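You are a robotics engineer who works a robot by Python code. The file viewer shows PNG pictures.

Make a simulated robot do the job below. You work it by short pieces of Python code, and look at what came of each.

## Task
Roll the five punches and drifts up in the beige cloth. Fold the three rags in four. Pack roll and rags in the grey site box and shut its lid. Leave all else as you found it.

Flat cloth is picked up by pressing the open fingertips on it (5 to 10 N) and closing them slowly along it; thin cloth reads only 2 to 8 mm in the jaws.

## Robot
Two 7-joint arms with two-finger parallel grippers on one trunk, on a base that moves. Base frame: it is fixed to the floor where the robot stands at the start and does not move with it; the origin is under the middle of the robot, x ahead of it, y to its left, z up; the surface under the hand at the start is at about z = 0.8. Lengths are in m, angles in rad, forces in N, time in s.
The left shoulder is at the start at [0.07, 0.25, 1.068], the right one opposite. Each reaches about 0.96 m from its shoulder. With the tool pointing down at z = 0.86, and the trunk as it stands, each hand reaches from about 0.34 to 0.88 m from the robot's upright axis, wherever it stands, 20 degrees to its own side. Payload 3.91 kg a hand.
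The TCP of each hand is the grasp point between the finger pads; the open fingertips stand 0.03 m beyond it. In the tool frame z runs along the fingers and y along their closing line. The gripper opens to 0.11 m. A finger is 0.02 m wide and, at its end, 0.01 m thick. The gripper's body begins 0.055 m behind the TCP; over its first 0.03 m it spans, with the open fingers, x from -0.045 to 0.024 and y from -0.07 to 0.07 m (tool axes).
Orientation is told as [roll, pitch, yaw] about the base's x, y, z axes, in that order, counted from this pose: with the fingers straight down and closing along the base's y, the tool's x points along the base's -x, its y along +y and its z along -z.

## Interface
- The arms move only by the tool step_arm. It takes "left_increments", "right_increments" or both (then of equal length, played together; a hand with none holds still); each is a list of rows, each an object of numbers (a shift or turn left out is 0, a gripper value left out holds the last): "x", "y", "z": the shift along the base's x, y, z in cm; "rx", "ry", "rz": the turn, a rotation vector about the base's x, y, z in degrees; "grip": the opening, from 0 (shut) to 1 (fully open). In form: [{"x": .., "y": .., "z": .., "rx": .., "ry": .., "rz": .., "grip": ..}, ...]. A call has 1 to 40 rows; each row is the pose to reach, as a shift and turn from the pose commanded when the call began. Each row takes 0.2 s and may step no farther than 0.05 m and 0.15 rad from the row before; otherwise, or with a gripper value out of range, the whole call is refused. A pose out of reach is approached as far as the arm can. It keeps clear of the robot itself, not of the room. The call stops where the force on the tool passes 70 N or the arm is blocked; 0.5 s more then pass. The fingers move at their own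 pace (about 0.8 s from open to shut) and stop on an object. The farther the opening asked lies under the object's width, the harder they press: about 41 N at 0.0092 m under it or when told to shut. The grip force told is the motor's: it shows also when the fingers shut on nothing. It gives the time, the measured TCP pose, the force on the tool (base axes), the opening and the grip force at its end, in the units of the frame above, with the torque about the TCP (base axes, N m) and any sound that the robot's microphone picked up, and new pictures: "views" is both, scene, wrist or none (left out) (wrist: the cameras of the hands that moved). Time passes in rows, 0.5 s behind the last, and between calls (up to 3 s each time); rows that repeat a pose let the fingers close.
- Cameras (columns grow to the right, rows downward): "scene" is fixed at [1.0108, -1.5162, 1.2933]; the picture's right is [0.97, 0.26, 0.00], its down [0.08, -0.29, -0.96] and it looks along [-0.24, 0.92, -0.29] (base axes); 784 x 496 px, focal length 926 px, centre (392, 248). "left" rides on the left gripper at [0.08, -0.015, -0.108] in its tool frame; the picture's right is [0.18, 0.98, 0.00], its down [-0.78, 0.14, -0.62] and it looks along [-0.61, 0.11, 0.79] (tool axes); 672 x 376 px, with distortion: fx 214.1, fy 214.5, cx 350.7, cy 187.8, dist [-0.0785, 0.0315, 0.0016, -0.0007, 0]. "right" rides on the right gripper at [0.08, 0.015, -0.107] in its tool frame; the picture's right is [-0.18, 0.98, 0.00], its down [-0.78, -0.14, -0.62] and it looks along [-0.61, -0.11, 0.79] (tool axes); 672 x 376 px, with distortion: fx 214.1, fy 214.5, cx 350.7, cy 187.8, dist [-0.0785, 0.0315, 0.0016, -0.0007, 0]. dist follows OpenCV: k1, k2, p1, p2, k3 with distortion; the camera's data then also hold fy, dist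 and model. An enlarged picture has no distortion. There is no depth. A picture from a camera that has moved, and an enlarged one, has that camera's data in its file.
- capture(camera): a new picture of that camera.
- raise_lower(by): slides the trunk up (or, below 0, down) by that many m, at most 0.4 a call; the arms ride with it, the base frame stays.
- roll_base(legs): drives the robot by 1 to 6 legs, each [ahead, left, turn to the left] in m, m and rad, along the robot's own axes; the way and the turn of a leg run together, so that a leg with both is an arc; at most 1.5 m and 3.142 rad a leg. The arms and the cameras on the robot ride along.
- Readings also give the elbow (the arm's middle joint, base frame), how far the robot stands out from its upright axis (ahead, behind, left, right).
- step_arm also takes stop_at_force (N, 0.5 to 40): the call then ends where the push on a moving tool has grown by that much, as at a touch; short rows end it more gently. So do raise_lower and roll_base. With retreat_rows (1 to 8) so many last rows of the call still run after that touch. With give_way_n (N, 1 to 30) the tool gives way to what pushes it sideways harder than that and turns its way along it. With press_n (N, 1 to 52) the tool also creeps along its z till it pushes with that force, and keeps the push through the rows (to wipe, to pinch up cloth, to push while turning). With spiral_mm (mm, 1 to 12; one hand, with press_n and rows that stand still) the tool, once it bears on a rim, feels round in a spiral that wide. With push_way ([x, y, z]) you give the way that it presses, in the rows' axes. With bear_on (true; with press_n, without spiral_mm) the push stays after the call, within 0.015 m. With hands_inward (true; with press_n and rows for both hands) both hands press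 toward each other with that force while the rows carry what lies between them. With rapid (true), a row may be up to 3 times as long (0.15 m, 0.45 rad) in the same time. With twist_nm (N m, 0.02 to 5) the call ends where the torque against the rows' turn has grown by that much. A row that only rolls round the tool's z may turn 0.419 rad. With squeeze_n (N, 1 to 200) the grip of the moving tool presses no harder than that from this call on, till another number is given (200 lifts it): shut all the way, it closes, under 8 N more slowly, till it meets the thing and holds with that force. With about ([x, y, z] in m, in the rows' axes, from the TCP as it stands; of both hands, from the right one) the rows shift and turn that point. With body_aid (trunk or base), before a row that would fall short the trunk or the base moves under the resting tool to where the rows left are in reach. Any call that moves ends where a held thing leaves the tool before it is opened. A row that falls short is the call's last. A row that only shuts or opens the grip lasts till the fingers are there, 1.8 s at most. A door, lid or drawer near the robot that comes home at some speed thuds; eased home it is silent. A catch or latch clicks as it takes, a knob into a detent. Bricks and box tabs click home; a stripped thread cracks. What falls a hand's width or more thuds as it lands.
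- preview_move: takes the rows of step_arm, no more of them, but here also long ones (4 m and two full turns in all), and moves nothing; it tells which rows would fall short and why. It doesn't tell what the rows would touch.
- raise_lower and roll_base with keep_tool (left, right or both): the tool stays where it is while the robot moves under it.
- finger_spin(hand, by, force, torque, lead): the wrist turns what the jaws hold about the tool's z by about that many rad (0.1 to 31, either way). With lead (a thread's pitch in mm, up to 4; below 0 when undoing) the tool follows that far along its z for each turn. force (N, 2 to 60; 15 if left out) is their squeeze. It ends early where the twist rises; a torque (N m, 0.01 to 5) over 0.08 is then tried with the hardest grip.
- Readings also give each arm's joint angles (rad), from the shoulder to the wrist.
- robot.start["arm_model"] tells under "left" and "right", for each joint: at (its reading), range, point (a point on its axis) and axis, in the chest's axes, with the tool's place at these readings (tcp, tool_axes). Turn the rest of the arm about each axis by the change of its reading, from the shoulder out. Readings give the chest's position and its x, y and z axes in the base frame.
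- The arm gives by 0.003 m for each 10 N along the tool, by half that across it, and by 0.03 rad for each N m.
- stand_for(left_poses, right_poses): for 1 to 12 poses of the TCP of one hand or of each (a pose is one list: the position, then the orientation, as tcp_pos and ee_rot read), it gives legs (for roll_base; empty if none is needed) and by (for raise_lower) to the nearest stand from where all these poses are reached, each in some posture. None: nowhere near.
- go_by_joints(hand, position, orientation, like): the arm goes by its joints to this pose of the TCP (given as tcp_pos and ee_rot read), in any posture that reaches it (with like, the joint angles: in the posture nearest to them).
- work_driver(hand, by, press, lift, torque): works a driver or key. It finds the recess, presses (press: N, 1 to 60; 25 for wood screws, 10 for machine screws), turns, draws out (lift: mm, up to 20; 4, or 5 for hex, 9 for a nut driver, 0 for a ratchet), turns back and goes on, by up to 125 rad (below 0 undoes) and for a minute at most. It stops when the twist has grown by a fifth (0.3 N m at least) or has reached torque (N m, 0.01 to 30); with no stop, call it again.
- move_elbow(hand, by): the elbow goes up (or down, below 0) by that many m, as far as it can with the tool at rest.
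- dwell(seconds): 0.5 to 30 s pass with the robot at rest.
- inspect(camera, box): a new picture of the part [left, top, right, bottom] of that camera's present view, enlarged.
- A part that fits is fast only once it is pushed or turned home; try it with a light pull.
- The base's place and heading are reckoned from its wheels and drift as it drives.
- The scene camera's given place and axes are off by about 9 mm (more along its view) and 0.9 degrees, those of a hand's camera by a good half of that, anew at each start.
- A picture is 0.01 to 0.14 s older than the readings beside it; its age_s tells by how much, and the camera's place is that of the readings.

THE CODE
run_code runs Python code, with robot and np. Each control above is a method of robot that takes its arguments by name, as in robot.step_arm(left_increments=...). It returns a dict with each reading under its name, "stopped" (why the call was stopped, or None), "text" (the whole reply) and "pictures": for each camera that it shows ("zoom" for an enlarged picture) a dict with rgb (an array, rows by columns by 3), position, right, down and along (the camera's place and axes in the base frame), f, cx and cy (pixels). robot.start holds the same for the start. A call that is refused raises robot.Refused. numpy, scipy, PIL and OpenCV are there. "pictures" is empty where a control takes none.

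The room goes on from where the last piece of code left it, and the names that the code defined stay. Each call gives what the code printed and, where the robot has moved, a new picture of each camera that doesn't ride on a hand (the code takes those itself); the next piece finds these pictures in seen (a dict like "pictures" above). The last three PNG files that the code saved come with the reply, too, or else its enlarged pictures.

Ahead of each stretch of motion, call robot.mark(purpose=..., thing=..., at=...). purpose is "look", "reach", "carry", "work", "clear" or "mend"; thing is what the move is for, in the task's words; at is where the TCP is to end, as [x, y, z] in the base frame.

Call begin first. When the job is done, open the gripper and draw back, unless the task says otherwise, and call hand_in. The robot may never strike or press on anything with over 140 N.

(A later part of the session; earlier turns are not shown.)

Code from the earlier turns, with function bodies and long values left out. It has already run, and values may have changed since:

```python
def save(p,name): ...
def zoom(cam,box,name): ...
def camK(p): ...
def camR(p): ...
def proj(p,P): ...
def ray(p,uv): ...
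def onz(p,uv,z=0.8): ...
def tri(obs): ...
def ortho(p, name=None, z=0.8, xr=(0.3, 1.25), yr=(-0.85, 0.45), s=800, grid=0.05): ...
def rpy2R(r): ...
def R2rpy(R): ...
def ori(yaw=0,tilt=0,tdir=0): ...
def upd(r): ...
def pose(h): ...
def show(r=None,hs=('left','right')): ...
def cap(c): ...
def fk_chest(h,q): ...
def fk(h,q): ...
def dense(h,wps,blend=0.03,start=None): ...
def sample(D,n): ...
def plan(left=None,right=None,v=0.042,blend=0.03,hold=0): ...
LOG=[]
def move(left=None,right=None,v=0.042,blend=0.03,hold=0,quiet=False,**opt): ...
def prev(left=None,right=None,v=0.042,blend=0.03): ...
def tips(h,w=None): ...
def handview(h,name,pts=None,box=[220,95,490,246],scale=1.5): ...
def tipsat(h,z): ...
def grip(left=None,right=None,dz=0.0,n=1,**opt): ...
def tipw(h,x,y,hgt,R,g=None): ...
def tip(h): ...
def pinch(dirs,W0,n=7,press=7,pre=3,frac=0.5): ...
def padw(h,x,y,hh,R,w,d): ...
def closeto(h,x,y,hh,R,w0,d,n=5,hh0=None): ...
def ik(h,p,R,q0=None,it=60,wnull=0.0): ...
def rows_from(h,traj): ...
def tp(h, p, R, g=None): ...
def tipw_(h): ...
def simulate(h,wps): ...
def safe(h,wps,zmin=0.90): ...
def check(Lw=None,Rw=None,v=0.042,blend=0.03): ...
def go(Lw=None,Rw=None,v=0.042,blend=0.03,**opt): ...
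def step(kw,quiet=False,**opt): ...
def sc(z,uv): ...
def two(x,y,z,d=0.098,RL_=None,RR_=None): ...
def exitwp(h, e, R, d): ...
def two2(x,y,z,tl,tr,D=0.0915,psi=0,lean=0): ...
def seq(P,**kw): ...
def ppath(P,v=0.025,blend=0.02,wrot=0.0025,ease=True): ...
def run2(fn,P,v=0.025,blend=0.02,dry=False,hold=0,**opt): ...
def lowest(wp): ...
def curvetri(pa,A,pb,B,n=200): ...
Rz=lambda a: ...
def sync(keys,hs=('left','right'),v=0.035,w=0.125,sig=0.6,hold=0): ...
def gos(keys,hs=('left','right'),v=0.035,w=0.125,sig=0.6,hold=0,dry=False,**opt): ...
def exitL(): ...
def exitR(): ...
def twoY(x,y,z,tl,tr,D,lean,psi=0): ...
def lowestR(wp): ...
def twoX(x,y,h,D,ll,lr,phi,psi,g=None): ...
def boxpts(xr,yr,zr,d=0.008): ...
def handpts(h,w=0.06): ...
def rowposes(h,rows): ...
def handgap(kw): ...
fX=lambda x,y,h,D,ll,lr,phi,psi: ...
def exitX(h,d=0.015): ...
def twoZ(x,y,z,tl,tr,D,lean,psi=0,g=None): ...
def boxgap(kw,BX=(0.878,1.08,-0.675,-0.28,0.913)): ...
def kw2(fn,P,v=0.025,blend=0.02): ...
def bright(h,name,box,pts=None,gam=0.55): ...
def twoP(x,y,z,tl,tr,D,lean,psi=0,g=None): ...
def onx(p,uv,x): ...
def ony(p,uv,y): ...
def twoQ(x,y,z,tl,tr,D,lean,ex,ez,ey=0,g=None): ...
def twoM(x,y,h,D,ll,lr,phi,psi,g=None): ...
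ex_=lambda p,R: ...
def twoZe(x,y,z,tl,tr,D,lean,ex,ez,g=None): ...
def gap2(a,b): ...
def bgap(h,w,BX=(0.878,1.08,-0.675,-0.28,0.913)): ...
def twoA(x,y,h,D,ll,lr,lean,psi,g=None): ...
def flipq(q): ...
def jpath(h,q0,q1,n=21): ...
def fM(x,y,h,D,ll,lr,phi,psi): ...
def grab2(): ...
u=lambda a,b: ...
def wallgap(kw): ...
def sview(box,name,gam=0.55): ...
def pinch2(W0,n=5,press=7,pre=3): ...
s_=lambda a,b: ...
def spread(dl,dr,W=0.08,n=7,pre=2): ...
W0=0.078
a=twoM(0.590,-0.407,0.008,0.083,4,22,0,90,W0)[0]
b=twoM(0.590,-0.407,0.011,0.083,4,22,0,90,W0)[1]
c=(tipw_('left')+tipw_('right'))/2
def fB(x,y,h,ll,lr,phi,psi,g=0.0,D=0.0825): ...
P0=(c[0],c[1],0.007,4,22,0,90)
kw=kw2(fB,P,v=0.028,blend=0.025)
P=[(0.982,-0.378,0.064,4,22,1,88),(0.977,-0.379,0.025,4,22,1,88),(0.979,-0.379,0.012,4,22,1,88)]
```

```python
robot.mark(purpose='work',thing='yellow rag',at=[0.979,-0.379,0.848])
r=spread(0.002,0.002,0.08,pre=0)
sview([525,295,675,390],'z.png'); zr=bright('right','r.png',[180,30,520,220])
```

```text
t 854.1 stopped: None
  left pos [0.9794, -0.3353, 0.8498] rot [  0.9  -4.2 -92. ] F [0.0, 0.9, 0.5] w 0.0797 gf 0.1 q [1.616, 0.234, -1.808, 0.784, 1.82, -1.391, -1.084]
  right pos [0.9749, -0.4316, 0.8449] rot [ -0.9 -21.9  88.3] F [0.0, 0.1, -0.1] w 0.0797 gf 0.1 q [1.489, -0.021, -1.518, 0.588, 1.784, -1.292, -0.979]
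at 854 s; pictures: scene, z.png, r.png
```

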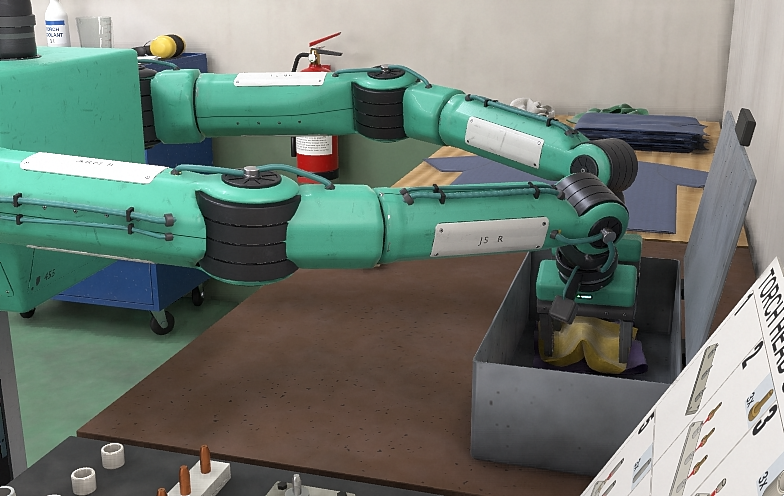

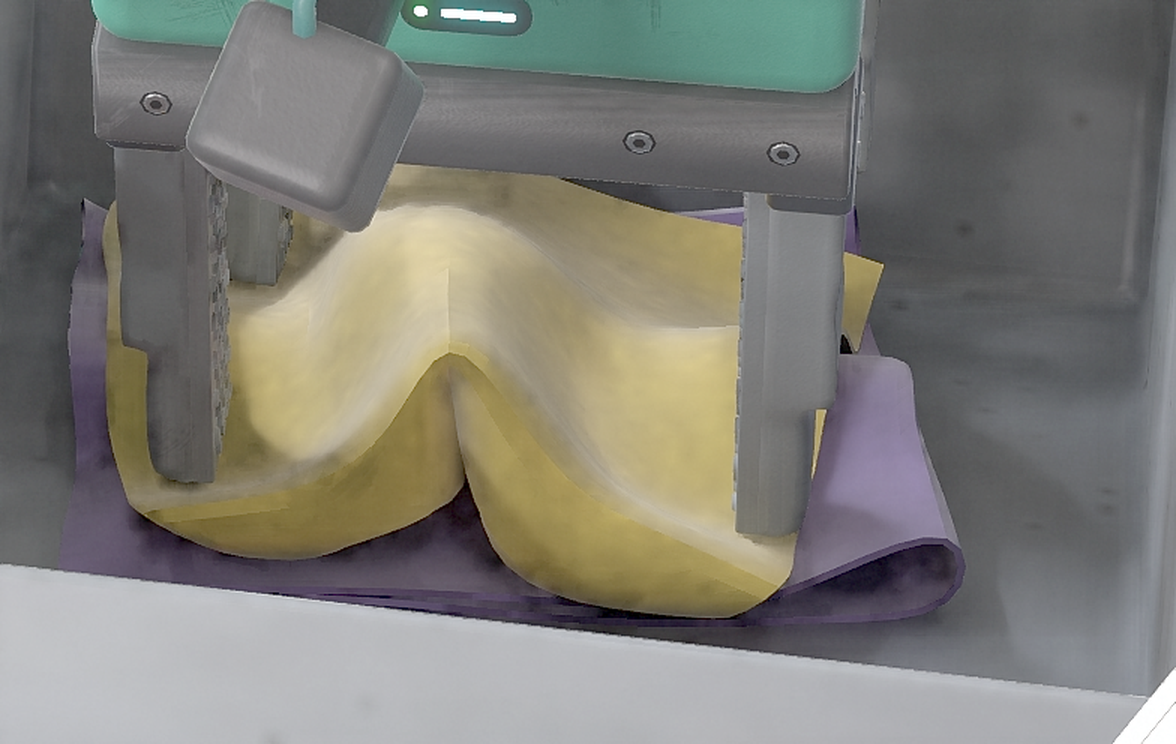

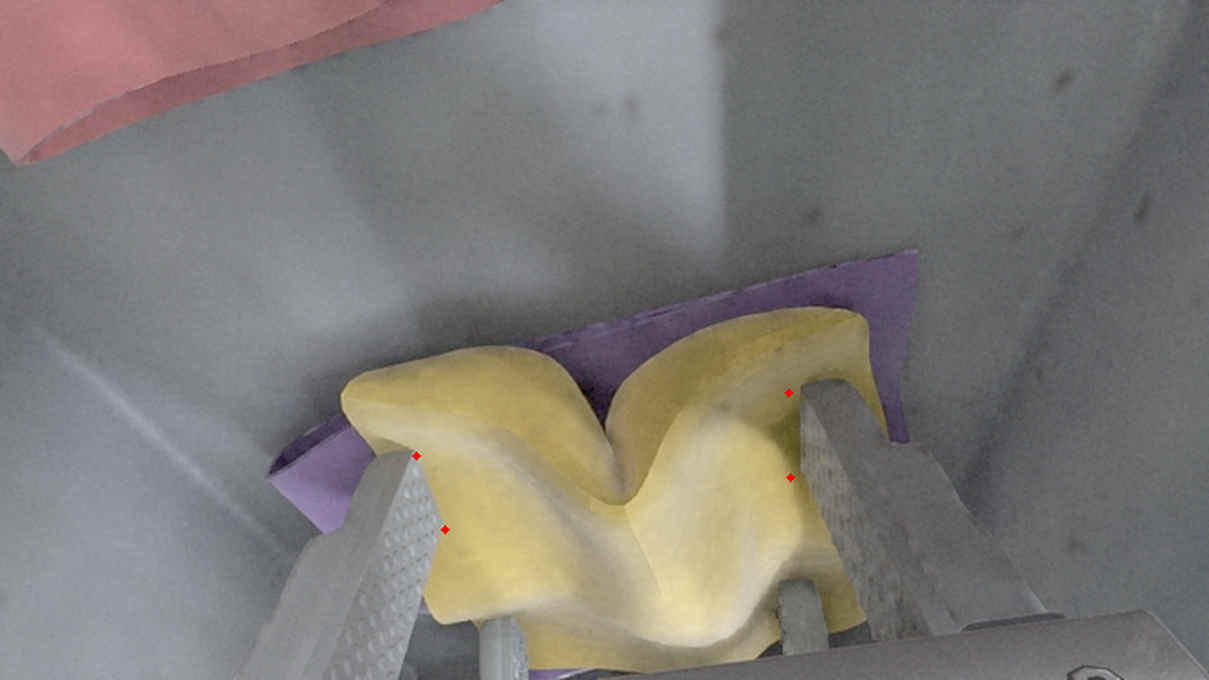

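```python
rows=[dict(grip=0.08/0.11)]*3+[dict(grip=w/0.11) for w in(0.088,0.096,0.104,0.11)]
r=step({'left_increments':rows,'right_increments':rows},press_n=5,push_way=[0,0,-1])
sview([525,295,675,390],'z.png'); zr=bright('right','r.png',[180,30,520,220])
```

```text
t 855.9 stopped: None
  left pos [0.9791, -0.3358, 0.8457] rot [  0.8  -4.1 -91.9] F [0.8, 0.5, 4.7] w 0.11 gf 0.0 q [1.609, 0.229, -1.806, 0.773, 1.815, -1.389, -1.086]
  right pos [0.9749, -0.4326, 0.8391] rot [ -0.4 -22.2  87.9] F [0.7, 1.0, 4.2] w 0.11 gf 0.0 q [1.477, -0.03, -1.51, 0.562, 1.785, -1.293, -0.993]
at 856 s; pictures: scene, z.png, r.png
```

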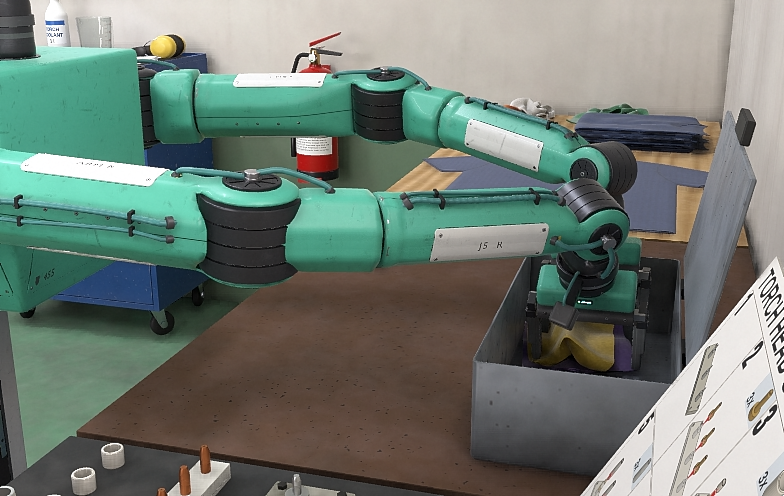

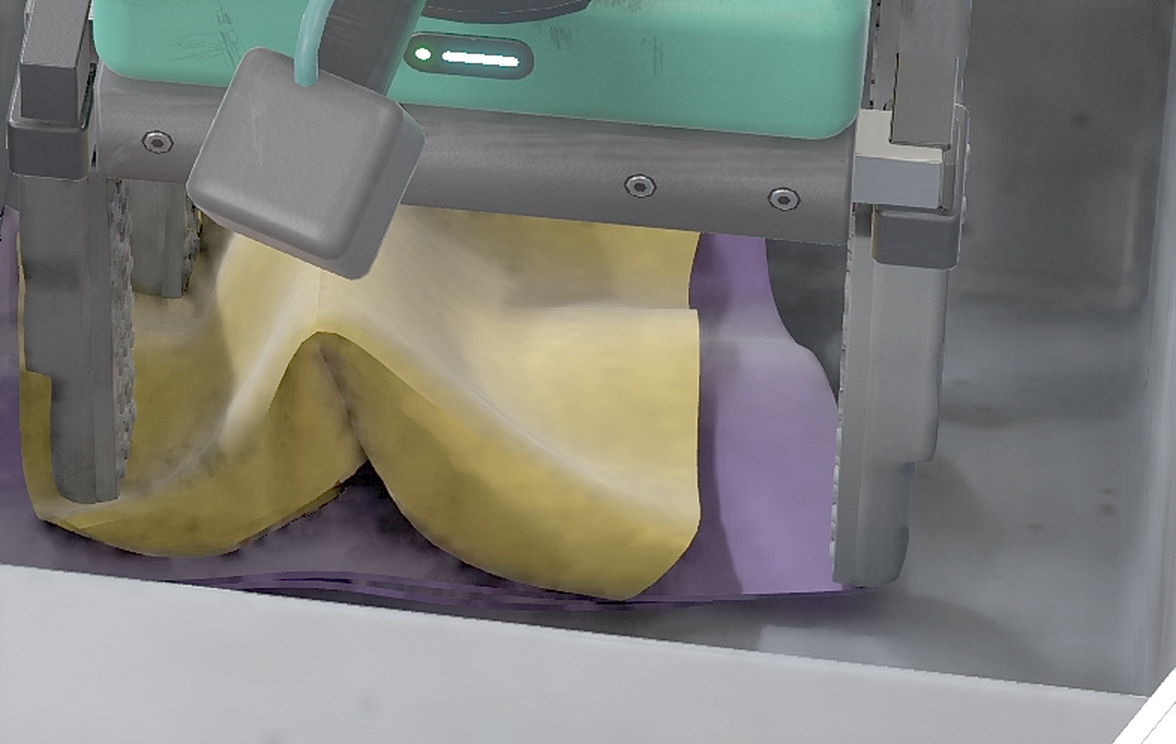

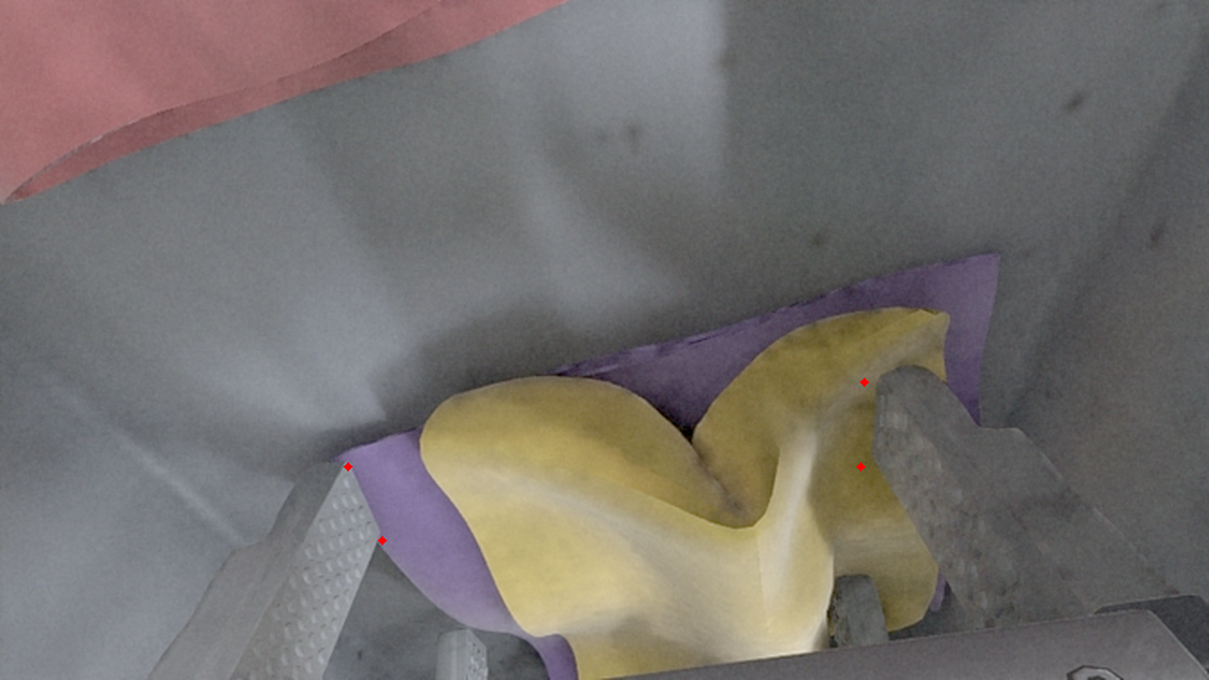

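```python
for t in LOG[-5:]:
    print([l for l in t.split('\n') if l.startswith(('t:','left_force','left_moment','right_force','right_moment'))])
zs=sview([505,295,665,396],'z.png'); zl=bright('left','l.png',[200,60,520,240]); zr=bright('right','r.png',[190,60,510,240])
```

```text
['t: 838.8', 'left_force: [-0.7, -1.3, 7.2]', 'left_moment: [-0.15, -0.06, 0.01]', 'right_force: [0.2, 3.8, 5.8]', 'right_moment: [0.1, -0.01, 0.02]']
['t: 844.5', 'left_force: [-0.3, -0.1, -0.7]', 'left_moment: [-0.11, -0.05, 0.03]', 'right_force: [0.1, 1.3, 0.3]', 'right_moment: [0.01, -0.02, 0.02]']
['t: 847.3', 'left_force: [-0.1, 0.0, 1.6]', 'left_moment: [-0.15, -0.01, 0.03]', 'right_force: [0.1, 1.2, 1.5]', 'right_moment: [0.06, -0.02, -0.01]']
['t: 854.1', 'left_force: [0.0, 0.9, 0.5]', 'left_moment: [-0.12, -0.04, 0.02]', 'right_force: [0.0, 0.1, -0.1]', 'right_moment: [-0.02, -0.02, 0.0]']
['t: 855.9', 'left_force: [0.8, 0.5, 4.7]', 'left_moment: [-0.08, 0.21, 0.04]', 'right_force: [0.7, 1.0, 4.2]', 'right_moment: [-0.02, 0.22, -0.02]']
at 856 s; pictures: z.png, l.png, r.png
```

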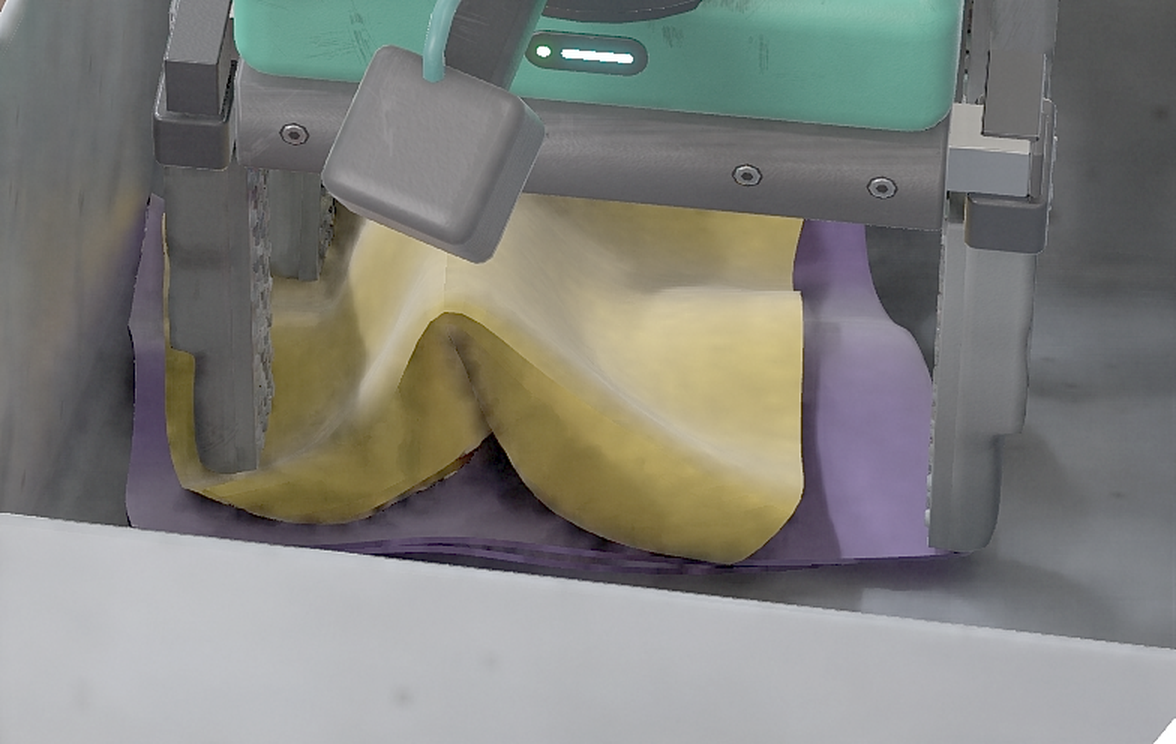

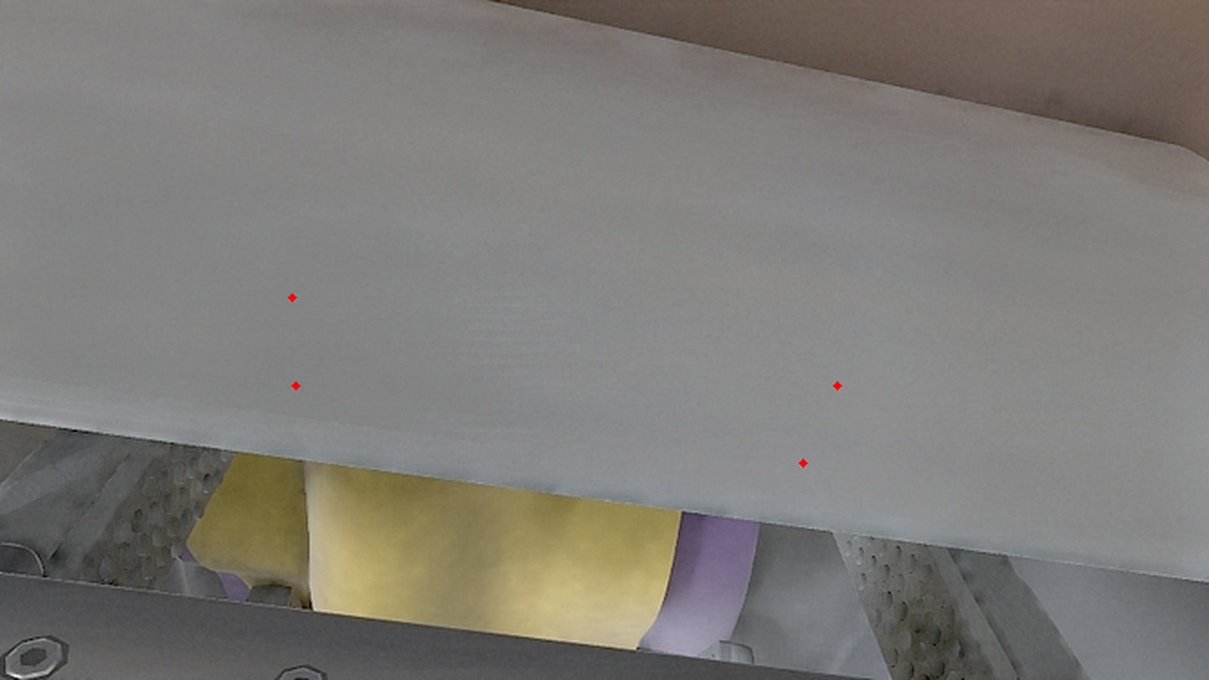

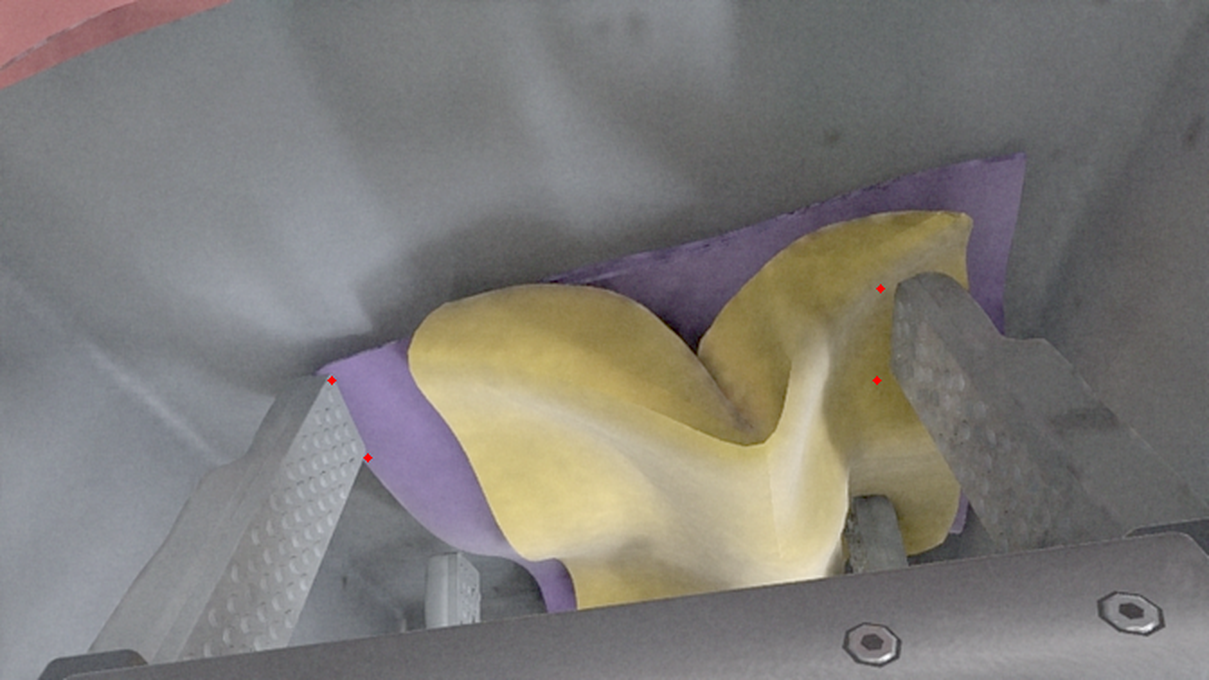

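```python
W0=0.056
pL,RL=pose('left'); pR,RR=pose('right')
k0=((pL+[0,0,0.018],RL,0.11),(pR+[0,0,0.018],RR,0.11))
k1=twoM(0.966,-0.38,0.038,0.085,4,22,0,88,W0)
k2=(twoM(0.9605,-0.382,0.017,0.085,4,22,0,88,W0)[0],twoM(0.9605,-0.382,0.018,0.085,4,22,0,88,W0)[1])
k1b=twoM(0.9605,-0.382,0.036,0.085,4,22,0,88,W0)
kw=sync([k0,k1,k1b,k2],v=0.012); print(handgap(kw).min(),wallgap(kw),[round(r_.get('grip',-1),2) for r_ in kw['left_increments']])
robot.mark(purpose='mend',thing='yellow rag',at=[float(v) for v in k2[0][0]])
r=gos([k0,k1,k1b,k2],v=0.012)
rows=[dict(grip=W0/0.11)]*4
r=step({'left_increments':rows,'right_increments':rows},press_n=6,push_way=[0,0,-1])
print(r['left_moment'],r['right_moment'])
zs=sview([505,295,665,396],'z.png'); zr=bright('right','r.png',[190,60,510,240])
```

```text
0.019 [0.008, 0.008] [1.0, 1.0, 0.51, 0.51, 0.51, 0.51, 0.51]
t 857.8 stopped: None
  left pos [0.962, -0.3369, 0.8481] rot [  0.1  -3.9 -92.1] F [0.1, 0.4, 1.6] w 0.0555 gf 0.0 q [1.618, 0.276, -1.794, 0.885, 1.794, -1.396, -1.025]
  right pos [0.958, -0.4353, 0.8426] rot [ -0.8 -21.9  88.6] F [0.0, 1.1, 1.1] w 0.0561 gf 0.1 q [1.477, 0.047, -1.508, 0.737, 1.751, -1.279, -0.904]
t 858.9 stopped: None
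  left pos [0.9621, -0.3372, 0.8458] rot [  0.1  -3.8 -92.1] F [0.2, 0.6, 4.7] w 0.0555 gf 0.1 q [1.613, 0.272, -1.794, 0.878, 1.792, -1.395, -1.026]
  right pos [0.9577, -0.435, 0.8399] rot [ -0.8 -21.9  88.6] F [1.2, 0.9, 5.7] w 0.0561 gf 0.1 q [1.471, 0.045, -1.508, 0.731, 1.749, -1.276, -0.906]
[-0.09, 0.0, 0.01] [-0.01, 0.02, 0.01]
at 860 s; pictures: scene, z.png, r.png
```

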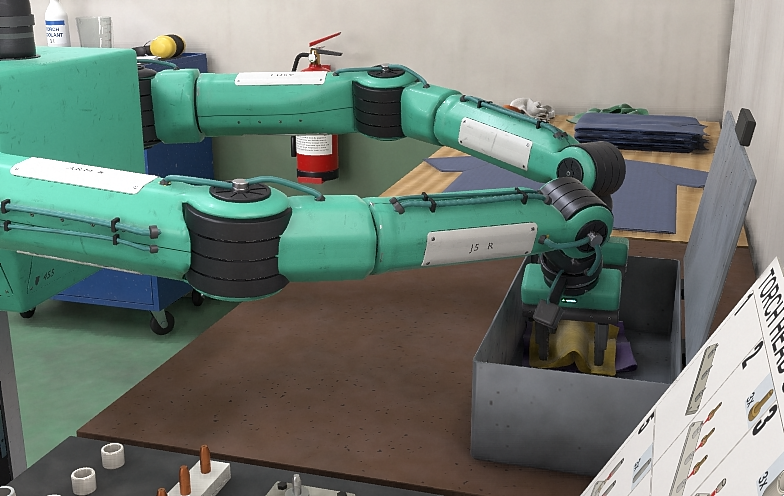

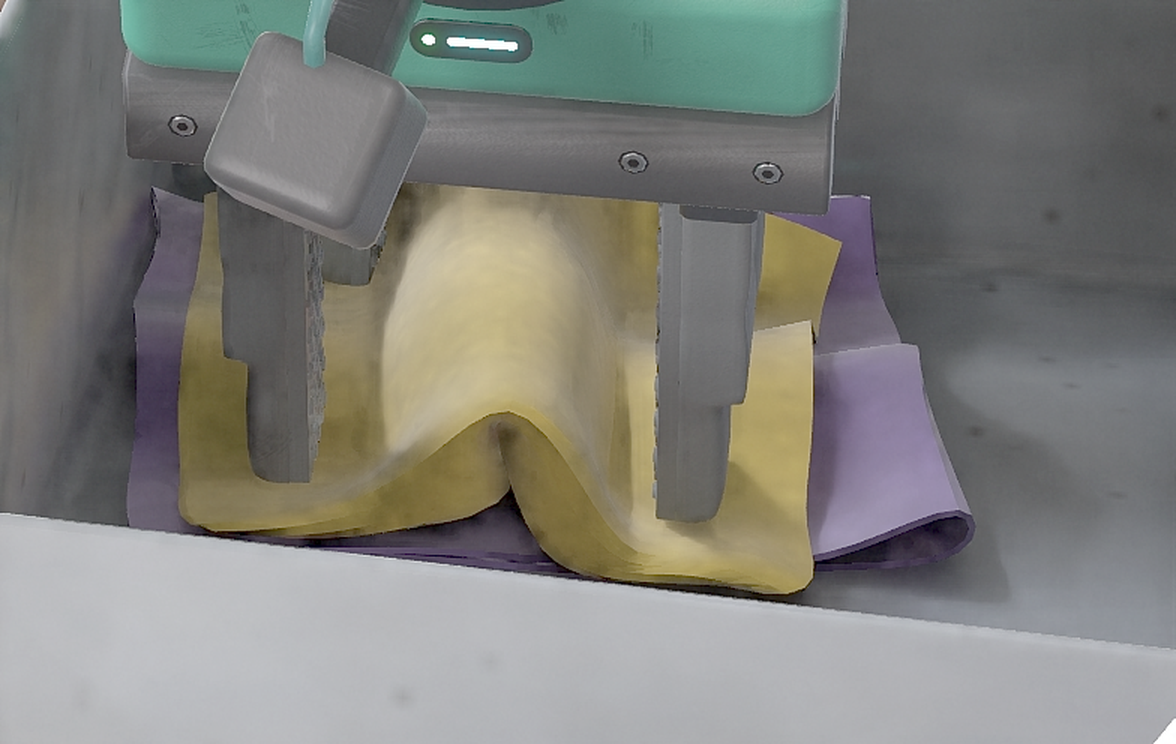

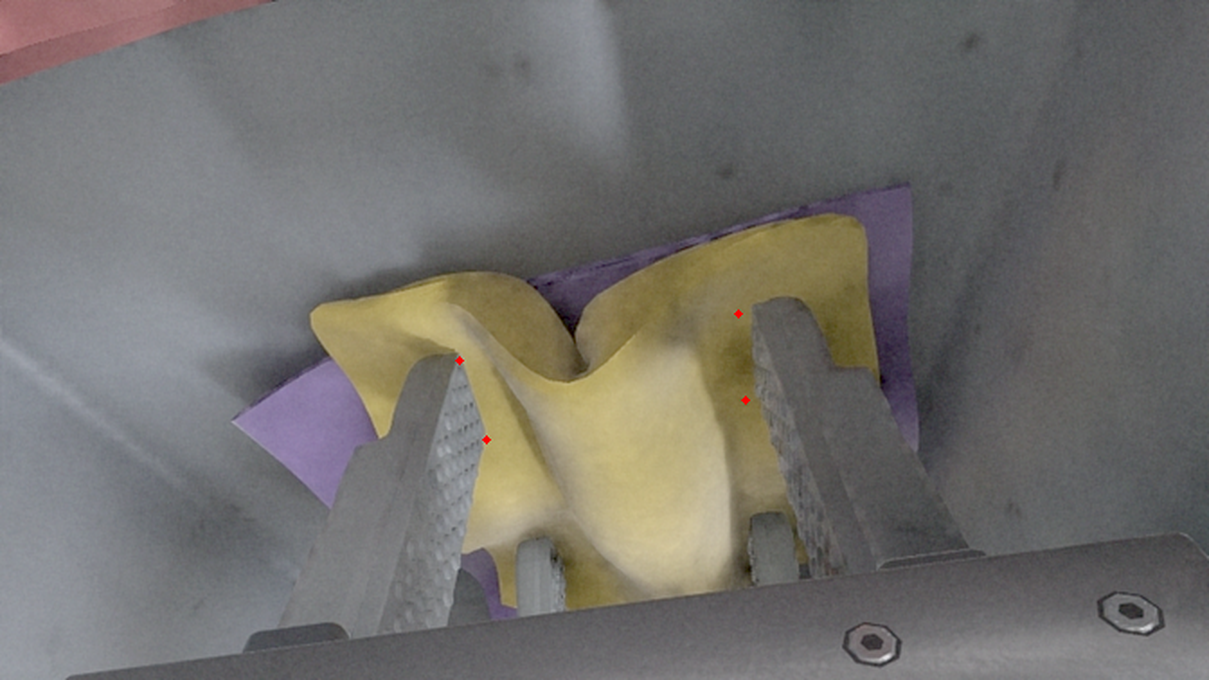

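```python
rows=[dict(x=float((w-W0)/2*100),grip=float(w/0.11)) for w in(0.061,0.068,0.075,0.082,0.088,0.092)]
r=step({'left_increments':rows,'right_increments':rows},press_n=5,push_way=[0,0,-1])
print(r['left_moment'],r['right_moment'])
zs=sview([505,295,665,396],'z.png'); zr=bright('right','r.png',[190,60,510,240])
```

```text
t 863.2 stopped: None
  left pos [0.979, -0.3369, 0.8444] rot [ -0.3  -3.8 -92.1] F [-1.2, 0.6, 5.1] w 0.0924 gf 1.0 q [1.593, 0.213, -1.778, 0.738, 1.798, -1.422, -1.103]
  right pos [0.9753, -0.4354, 0.8394] rot [ -0.4 -22.   88.4] F [-0.9, 0.5, 4.6] w 0.0924 gf 0.4 q [1.471, -0.031, -1.485, 0.555, 1.759, -1.309, -1.005]
[-0.08, 0.23, 0.03] [-0.04, 0.24, -0.01]
at 863 s; pictures: scene, z.png, r.png
```

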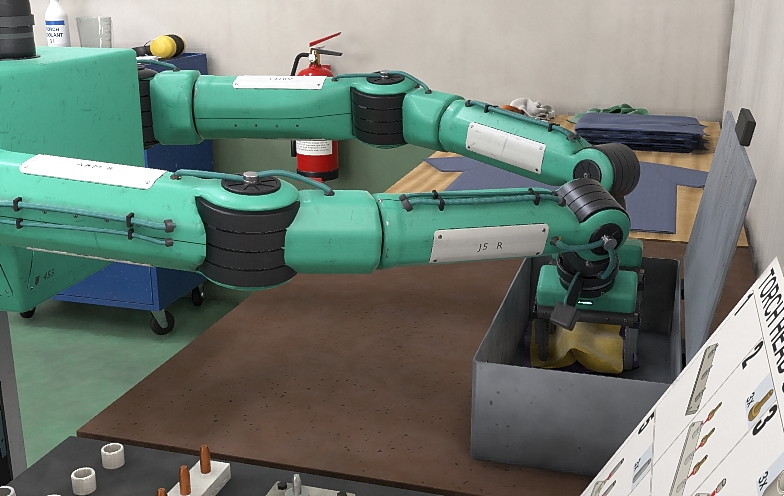

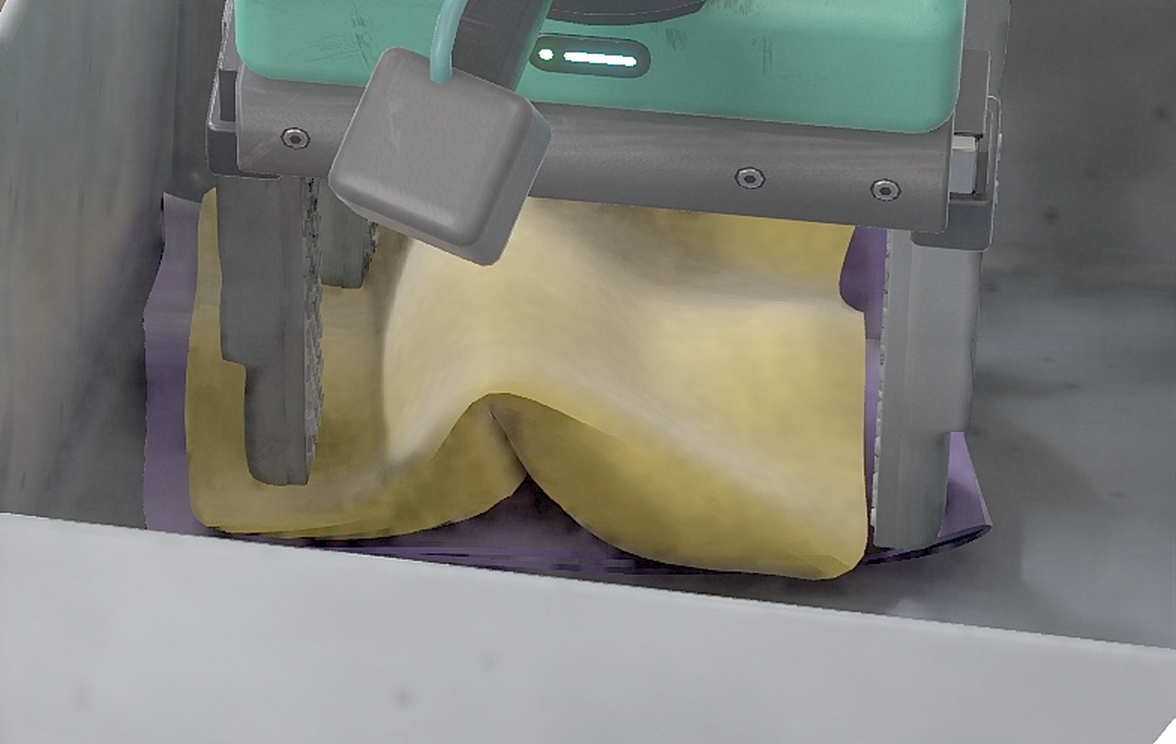

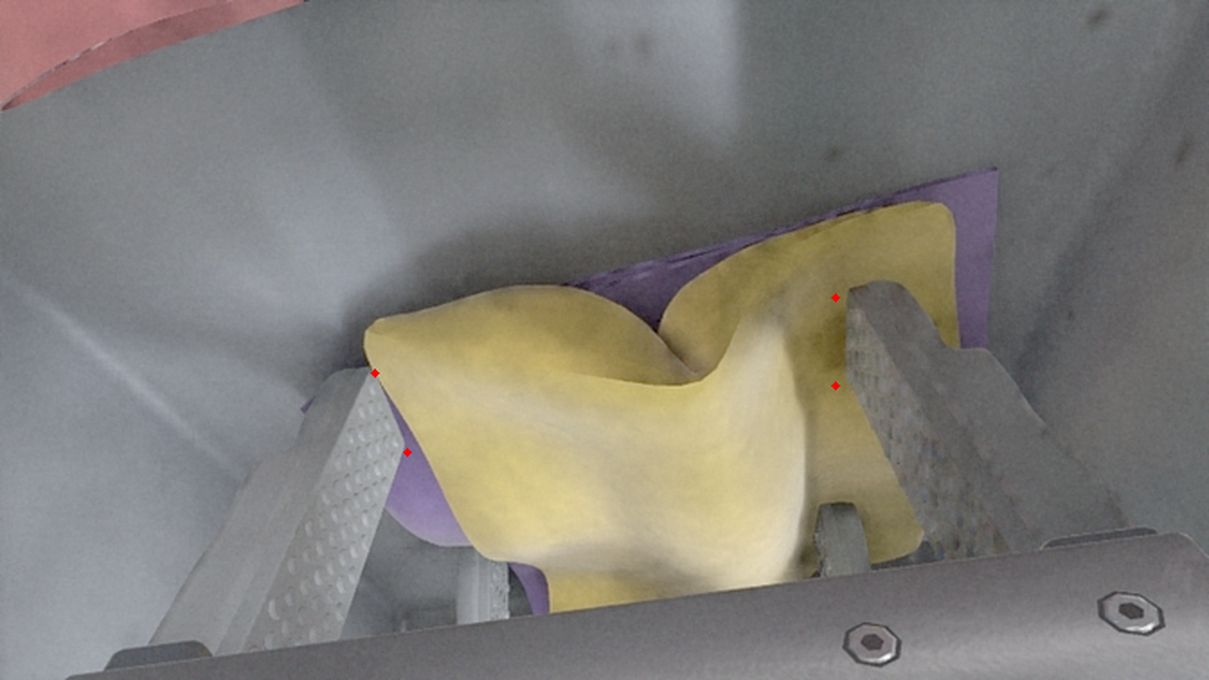

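```python
W0=0.052
pL,RL=pose('left'); pR,RR=pose('right')
k0=((pL+[0,0,0.026],RL,0.092),(pR+[0,0,0.026],RR,0.092))
k1=twoM(0.966,-0.381,0.042,0.084,4,22,0,88,W0)
k1b=twoM(0.961,-0.381,0.038,0.084,4,22,0,88,W0)
k2=(twoM(0.961,-0.381,0.0195,0.084,4,22,0,88,W0)[0],twoM(0.961,-0.381,0.021,0.084,4,22,0,88,W0)[1])
robot.mark(purpose='mend',thing='yellow rag',at=[float(v) for v in k2[0][0]])
r=gos([k0,k1,k1b,k2],v=0.012)
zs=sview([505,295,665,396],'z0.png')
rows=[dict(grip=float(w/0.11)) for w in(0.04,0.028,0.016,0.0)]+[dict(grip=0.0)]*2
r=step({'left_increments':rows,'right_increments':rows})
zs=sview([505,295,665,396],'z.png'); zr=bright('right','r.png',[190,60,510,240])
```

```text
t 865.3 stopped: None
  left pos [0.9635, -0.3369, 0.8501] rot [  0.3  -4.1 -92.1] F [-0.2, 0.9, 0.6] w 0.0524 gf 0.0 q [1.607, 0.279, -1.761, 0.881, 1.768, -1.408, -1.025]
  right pos [0.9602, -0.4336, 0.8447] rot [ -0.4 -21.9  88.4] F [-0.1, 0.5, -0.1] w 0.0524 gf 0.1 q [1.47, 0.033, -1.477, 0.71, 1.728, -1.3, -0.911]
t 873.1 stopped: None
  left pos [0.9637, -0.3366, 0.8509] rot [  0.3  -4.3 -92.1] F [-0.3, 0.3, 4.1] w 0.0118 gf 38.5 q [1.606, 0.279, -1.754, 0.878, 1.766, -1.41, -1.028]
  right pos [0.9605, -0.4329, 0.8454] rot [  0.  -21.9  88. ] F [-0.1, 1.2, 0.7] w 0.0087 gf 12.8 q [1.47, 0.026, -1.473, 0.696, 1.73, -1.307, -0.913]
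at 873 s; pictures: scene, z0.png, z.png, r.png
```

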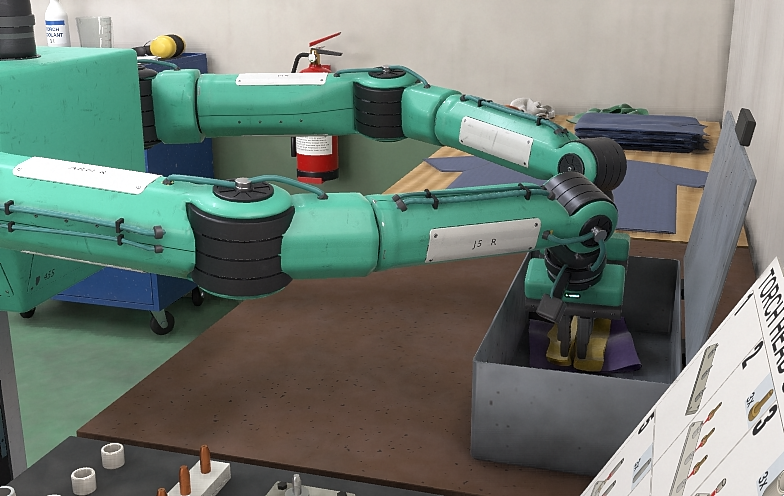

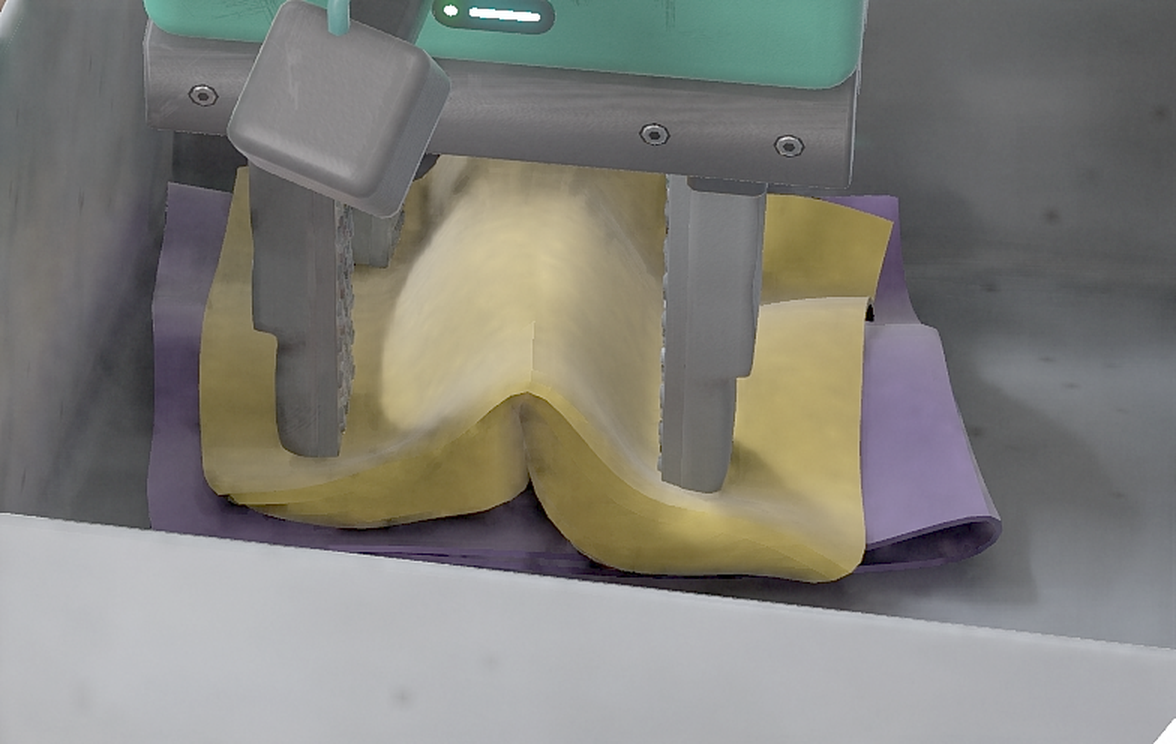

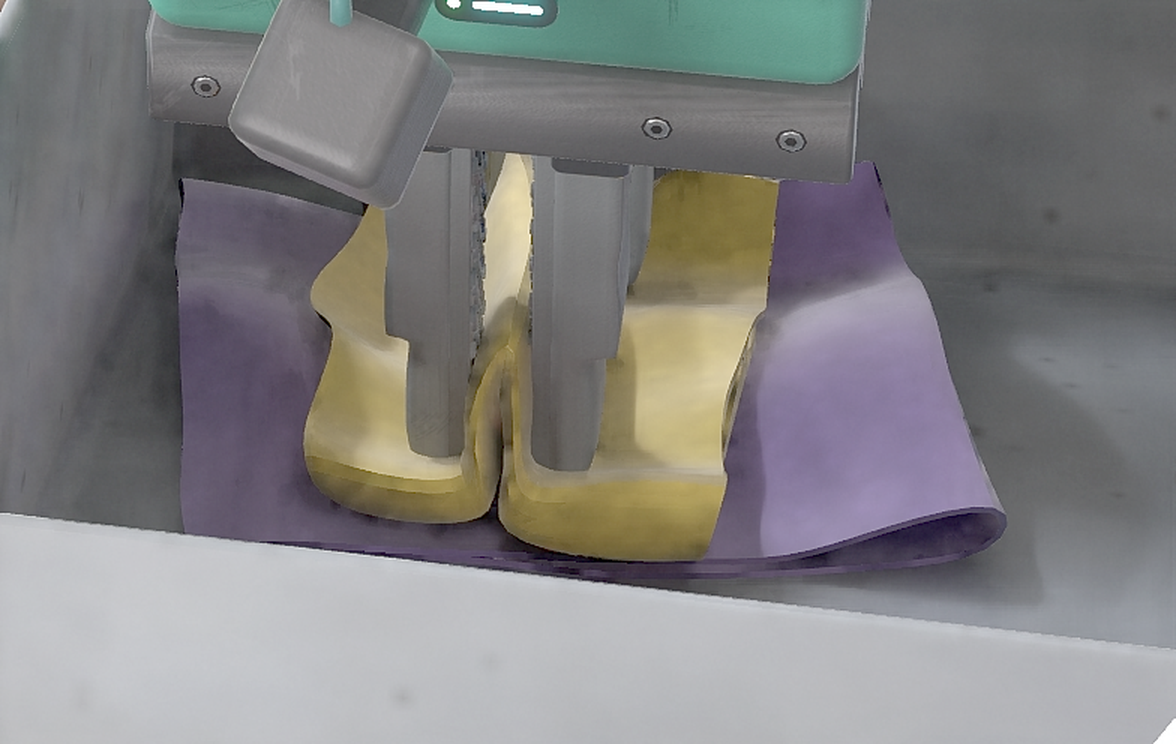

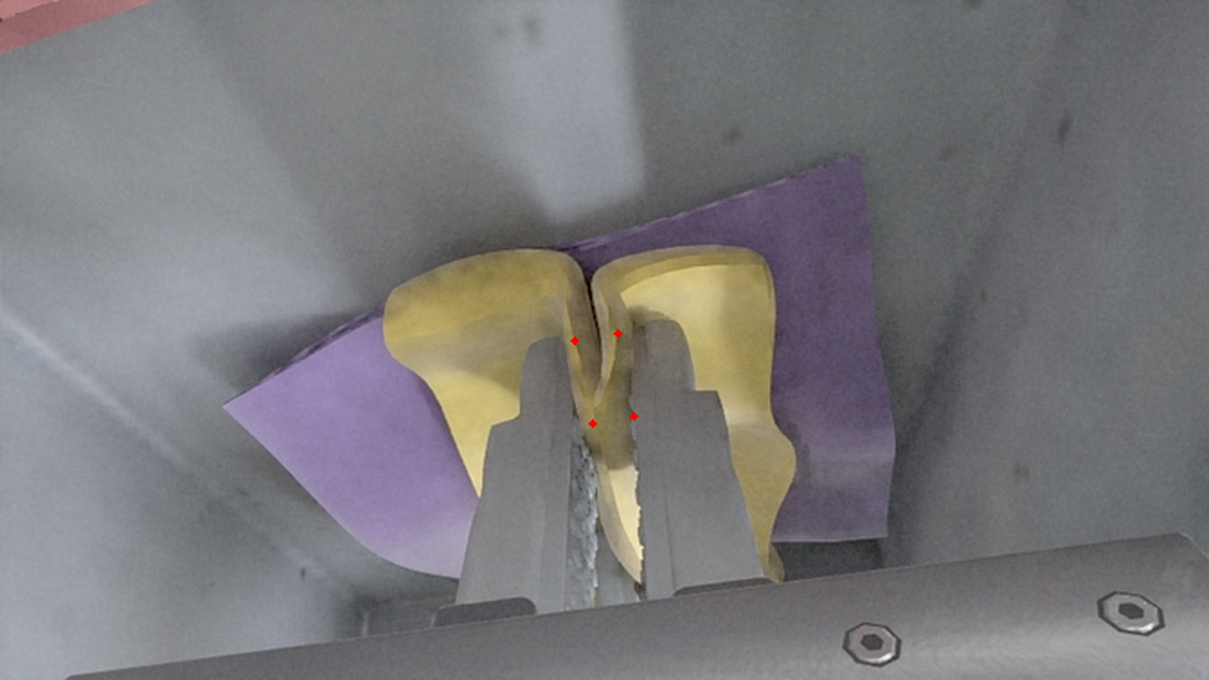

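```python
print('purple',onz(zr,[u(855,155),u(223,405),u(580,245)],0.81).round(3).tolist())
c=(tipw_('left')+tipw_('right'))/2; print(tipw_('left'),tipw_('right'))
def fB(x,y,h,ll,lr,phi,psi,g=0.0,D=0.083): return twoM(x,y,h,D,ll,lr,phi,psi,g)
P0=(c[0],c[1],0.0195,4,22,0,88)
P=[P0,(c[0]+0.002,c[1],0.066,4,22,0,88),(0.98,-0.427,0.066,4,22,0,88),(0.977,-0.427,0.03,4,22,0,88)]
kw=kw2(fB,P+[(0.977,-0.427,0.01,4,22,0,88)],v=0.014,blend=0.01); print(handgap(kw).min(),wallgap(kw))
robot.mark(purpose='mend',thing='yellow rag',at=[0.977,-0.427,0.85])
r=run2(fB,P,v=0.014,blend=0.01)
zs=sview([515,300,675,401],'z.png'); zr=bright('right','r.png',[190,30,510,210]); zl=bright('left','l.png',[190,30,510,210])
```

```text
purple [[0.911, -0.458, 0.81], [1.045, -0.427, 0.81], [0.959, -0.451, 0.81]]
[ 0.9638 -0.3389  0.821 ] [ 0.9609 -0.4217  0.8176]
0.018 [0.01, 0.01]
t 876.3 stopped: None
  left pos [0.9782, -0.384, 0.8609] rot [  0.1  -3.9 -92.1] F [0.4, -0.6, 0.2] w 0.0087 gf 25.4 q [1.613, 0.136, -1.768, 0.71, 1.799, -1.438, -1.052]
  right pos [0.9756, -0.4805, 0.8556] rot [  0.  -21.9  88. ] F [-0.3, 1.8, -0.2] w 0.0087 gf 11.9 q [1.478, 0.089, -1.447, 0.689, 1.735, -1.347, -0.976]
at 876 s; pictures: scene, z.png, r.png, l.png
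```

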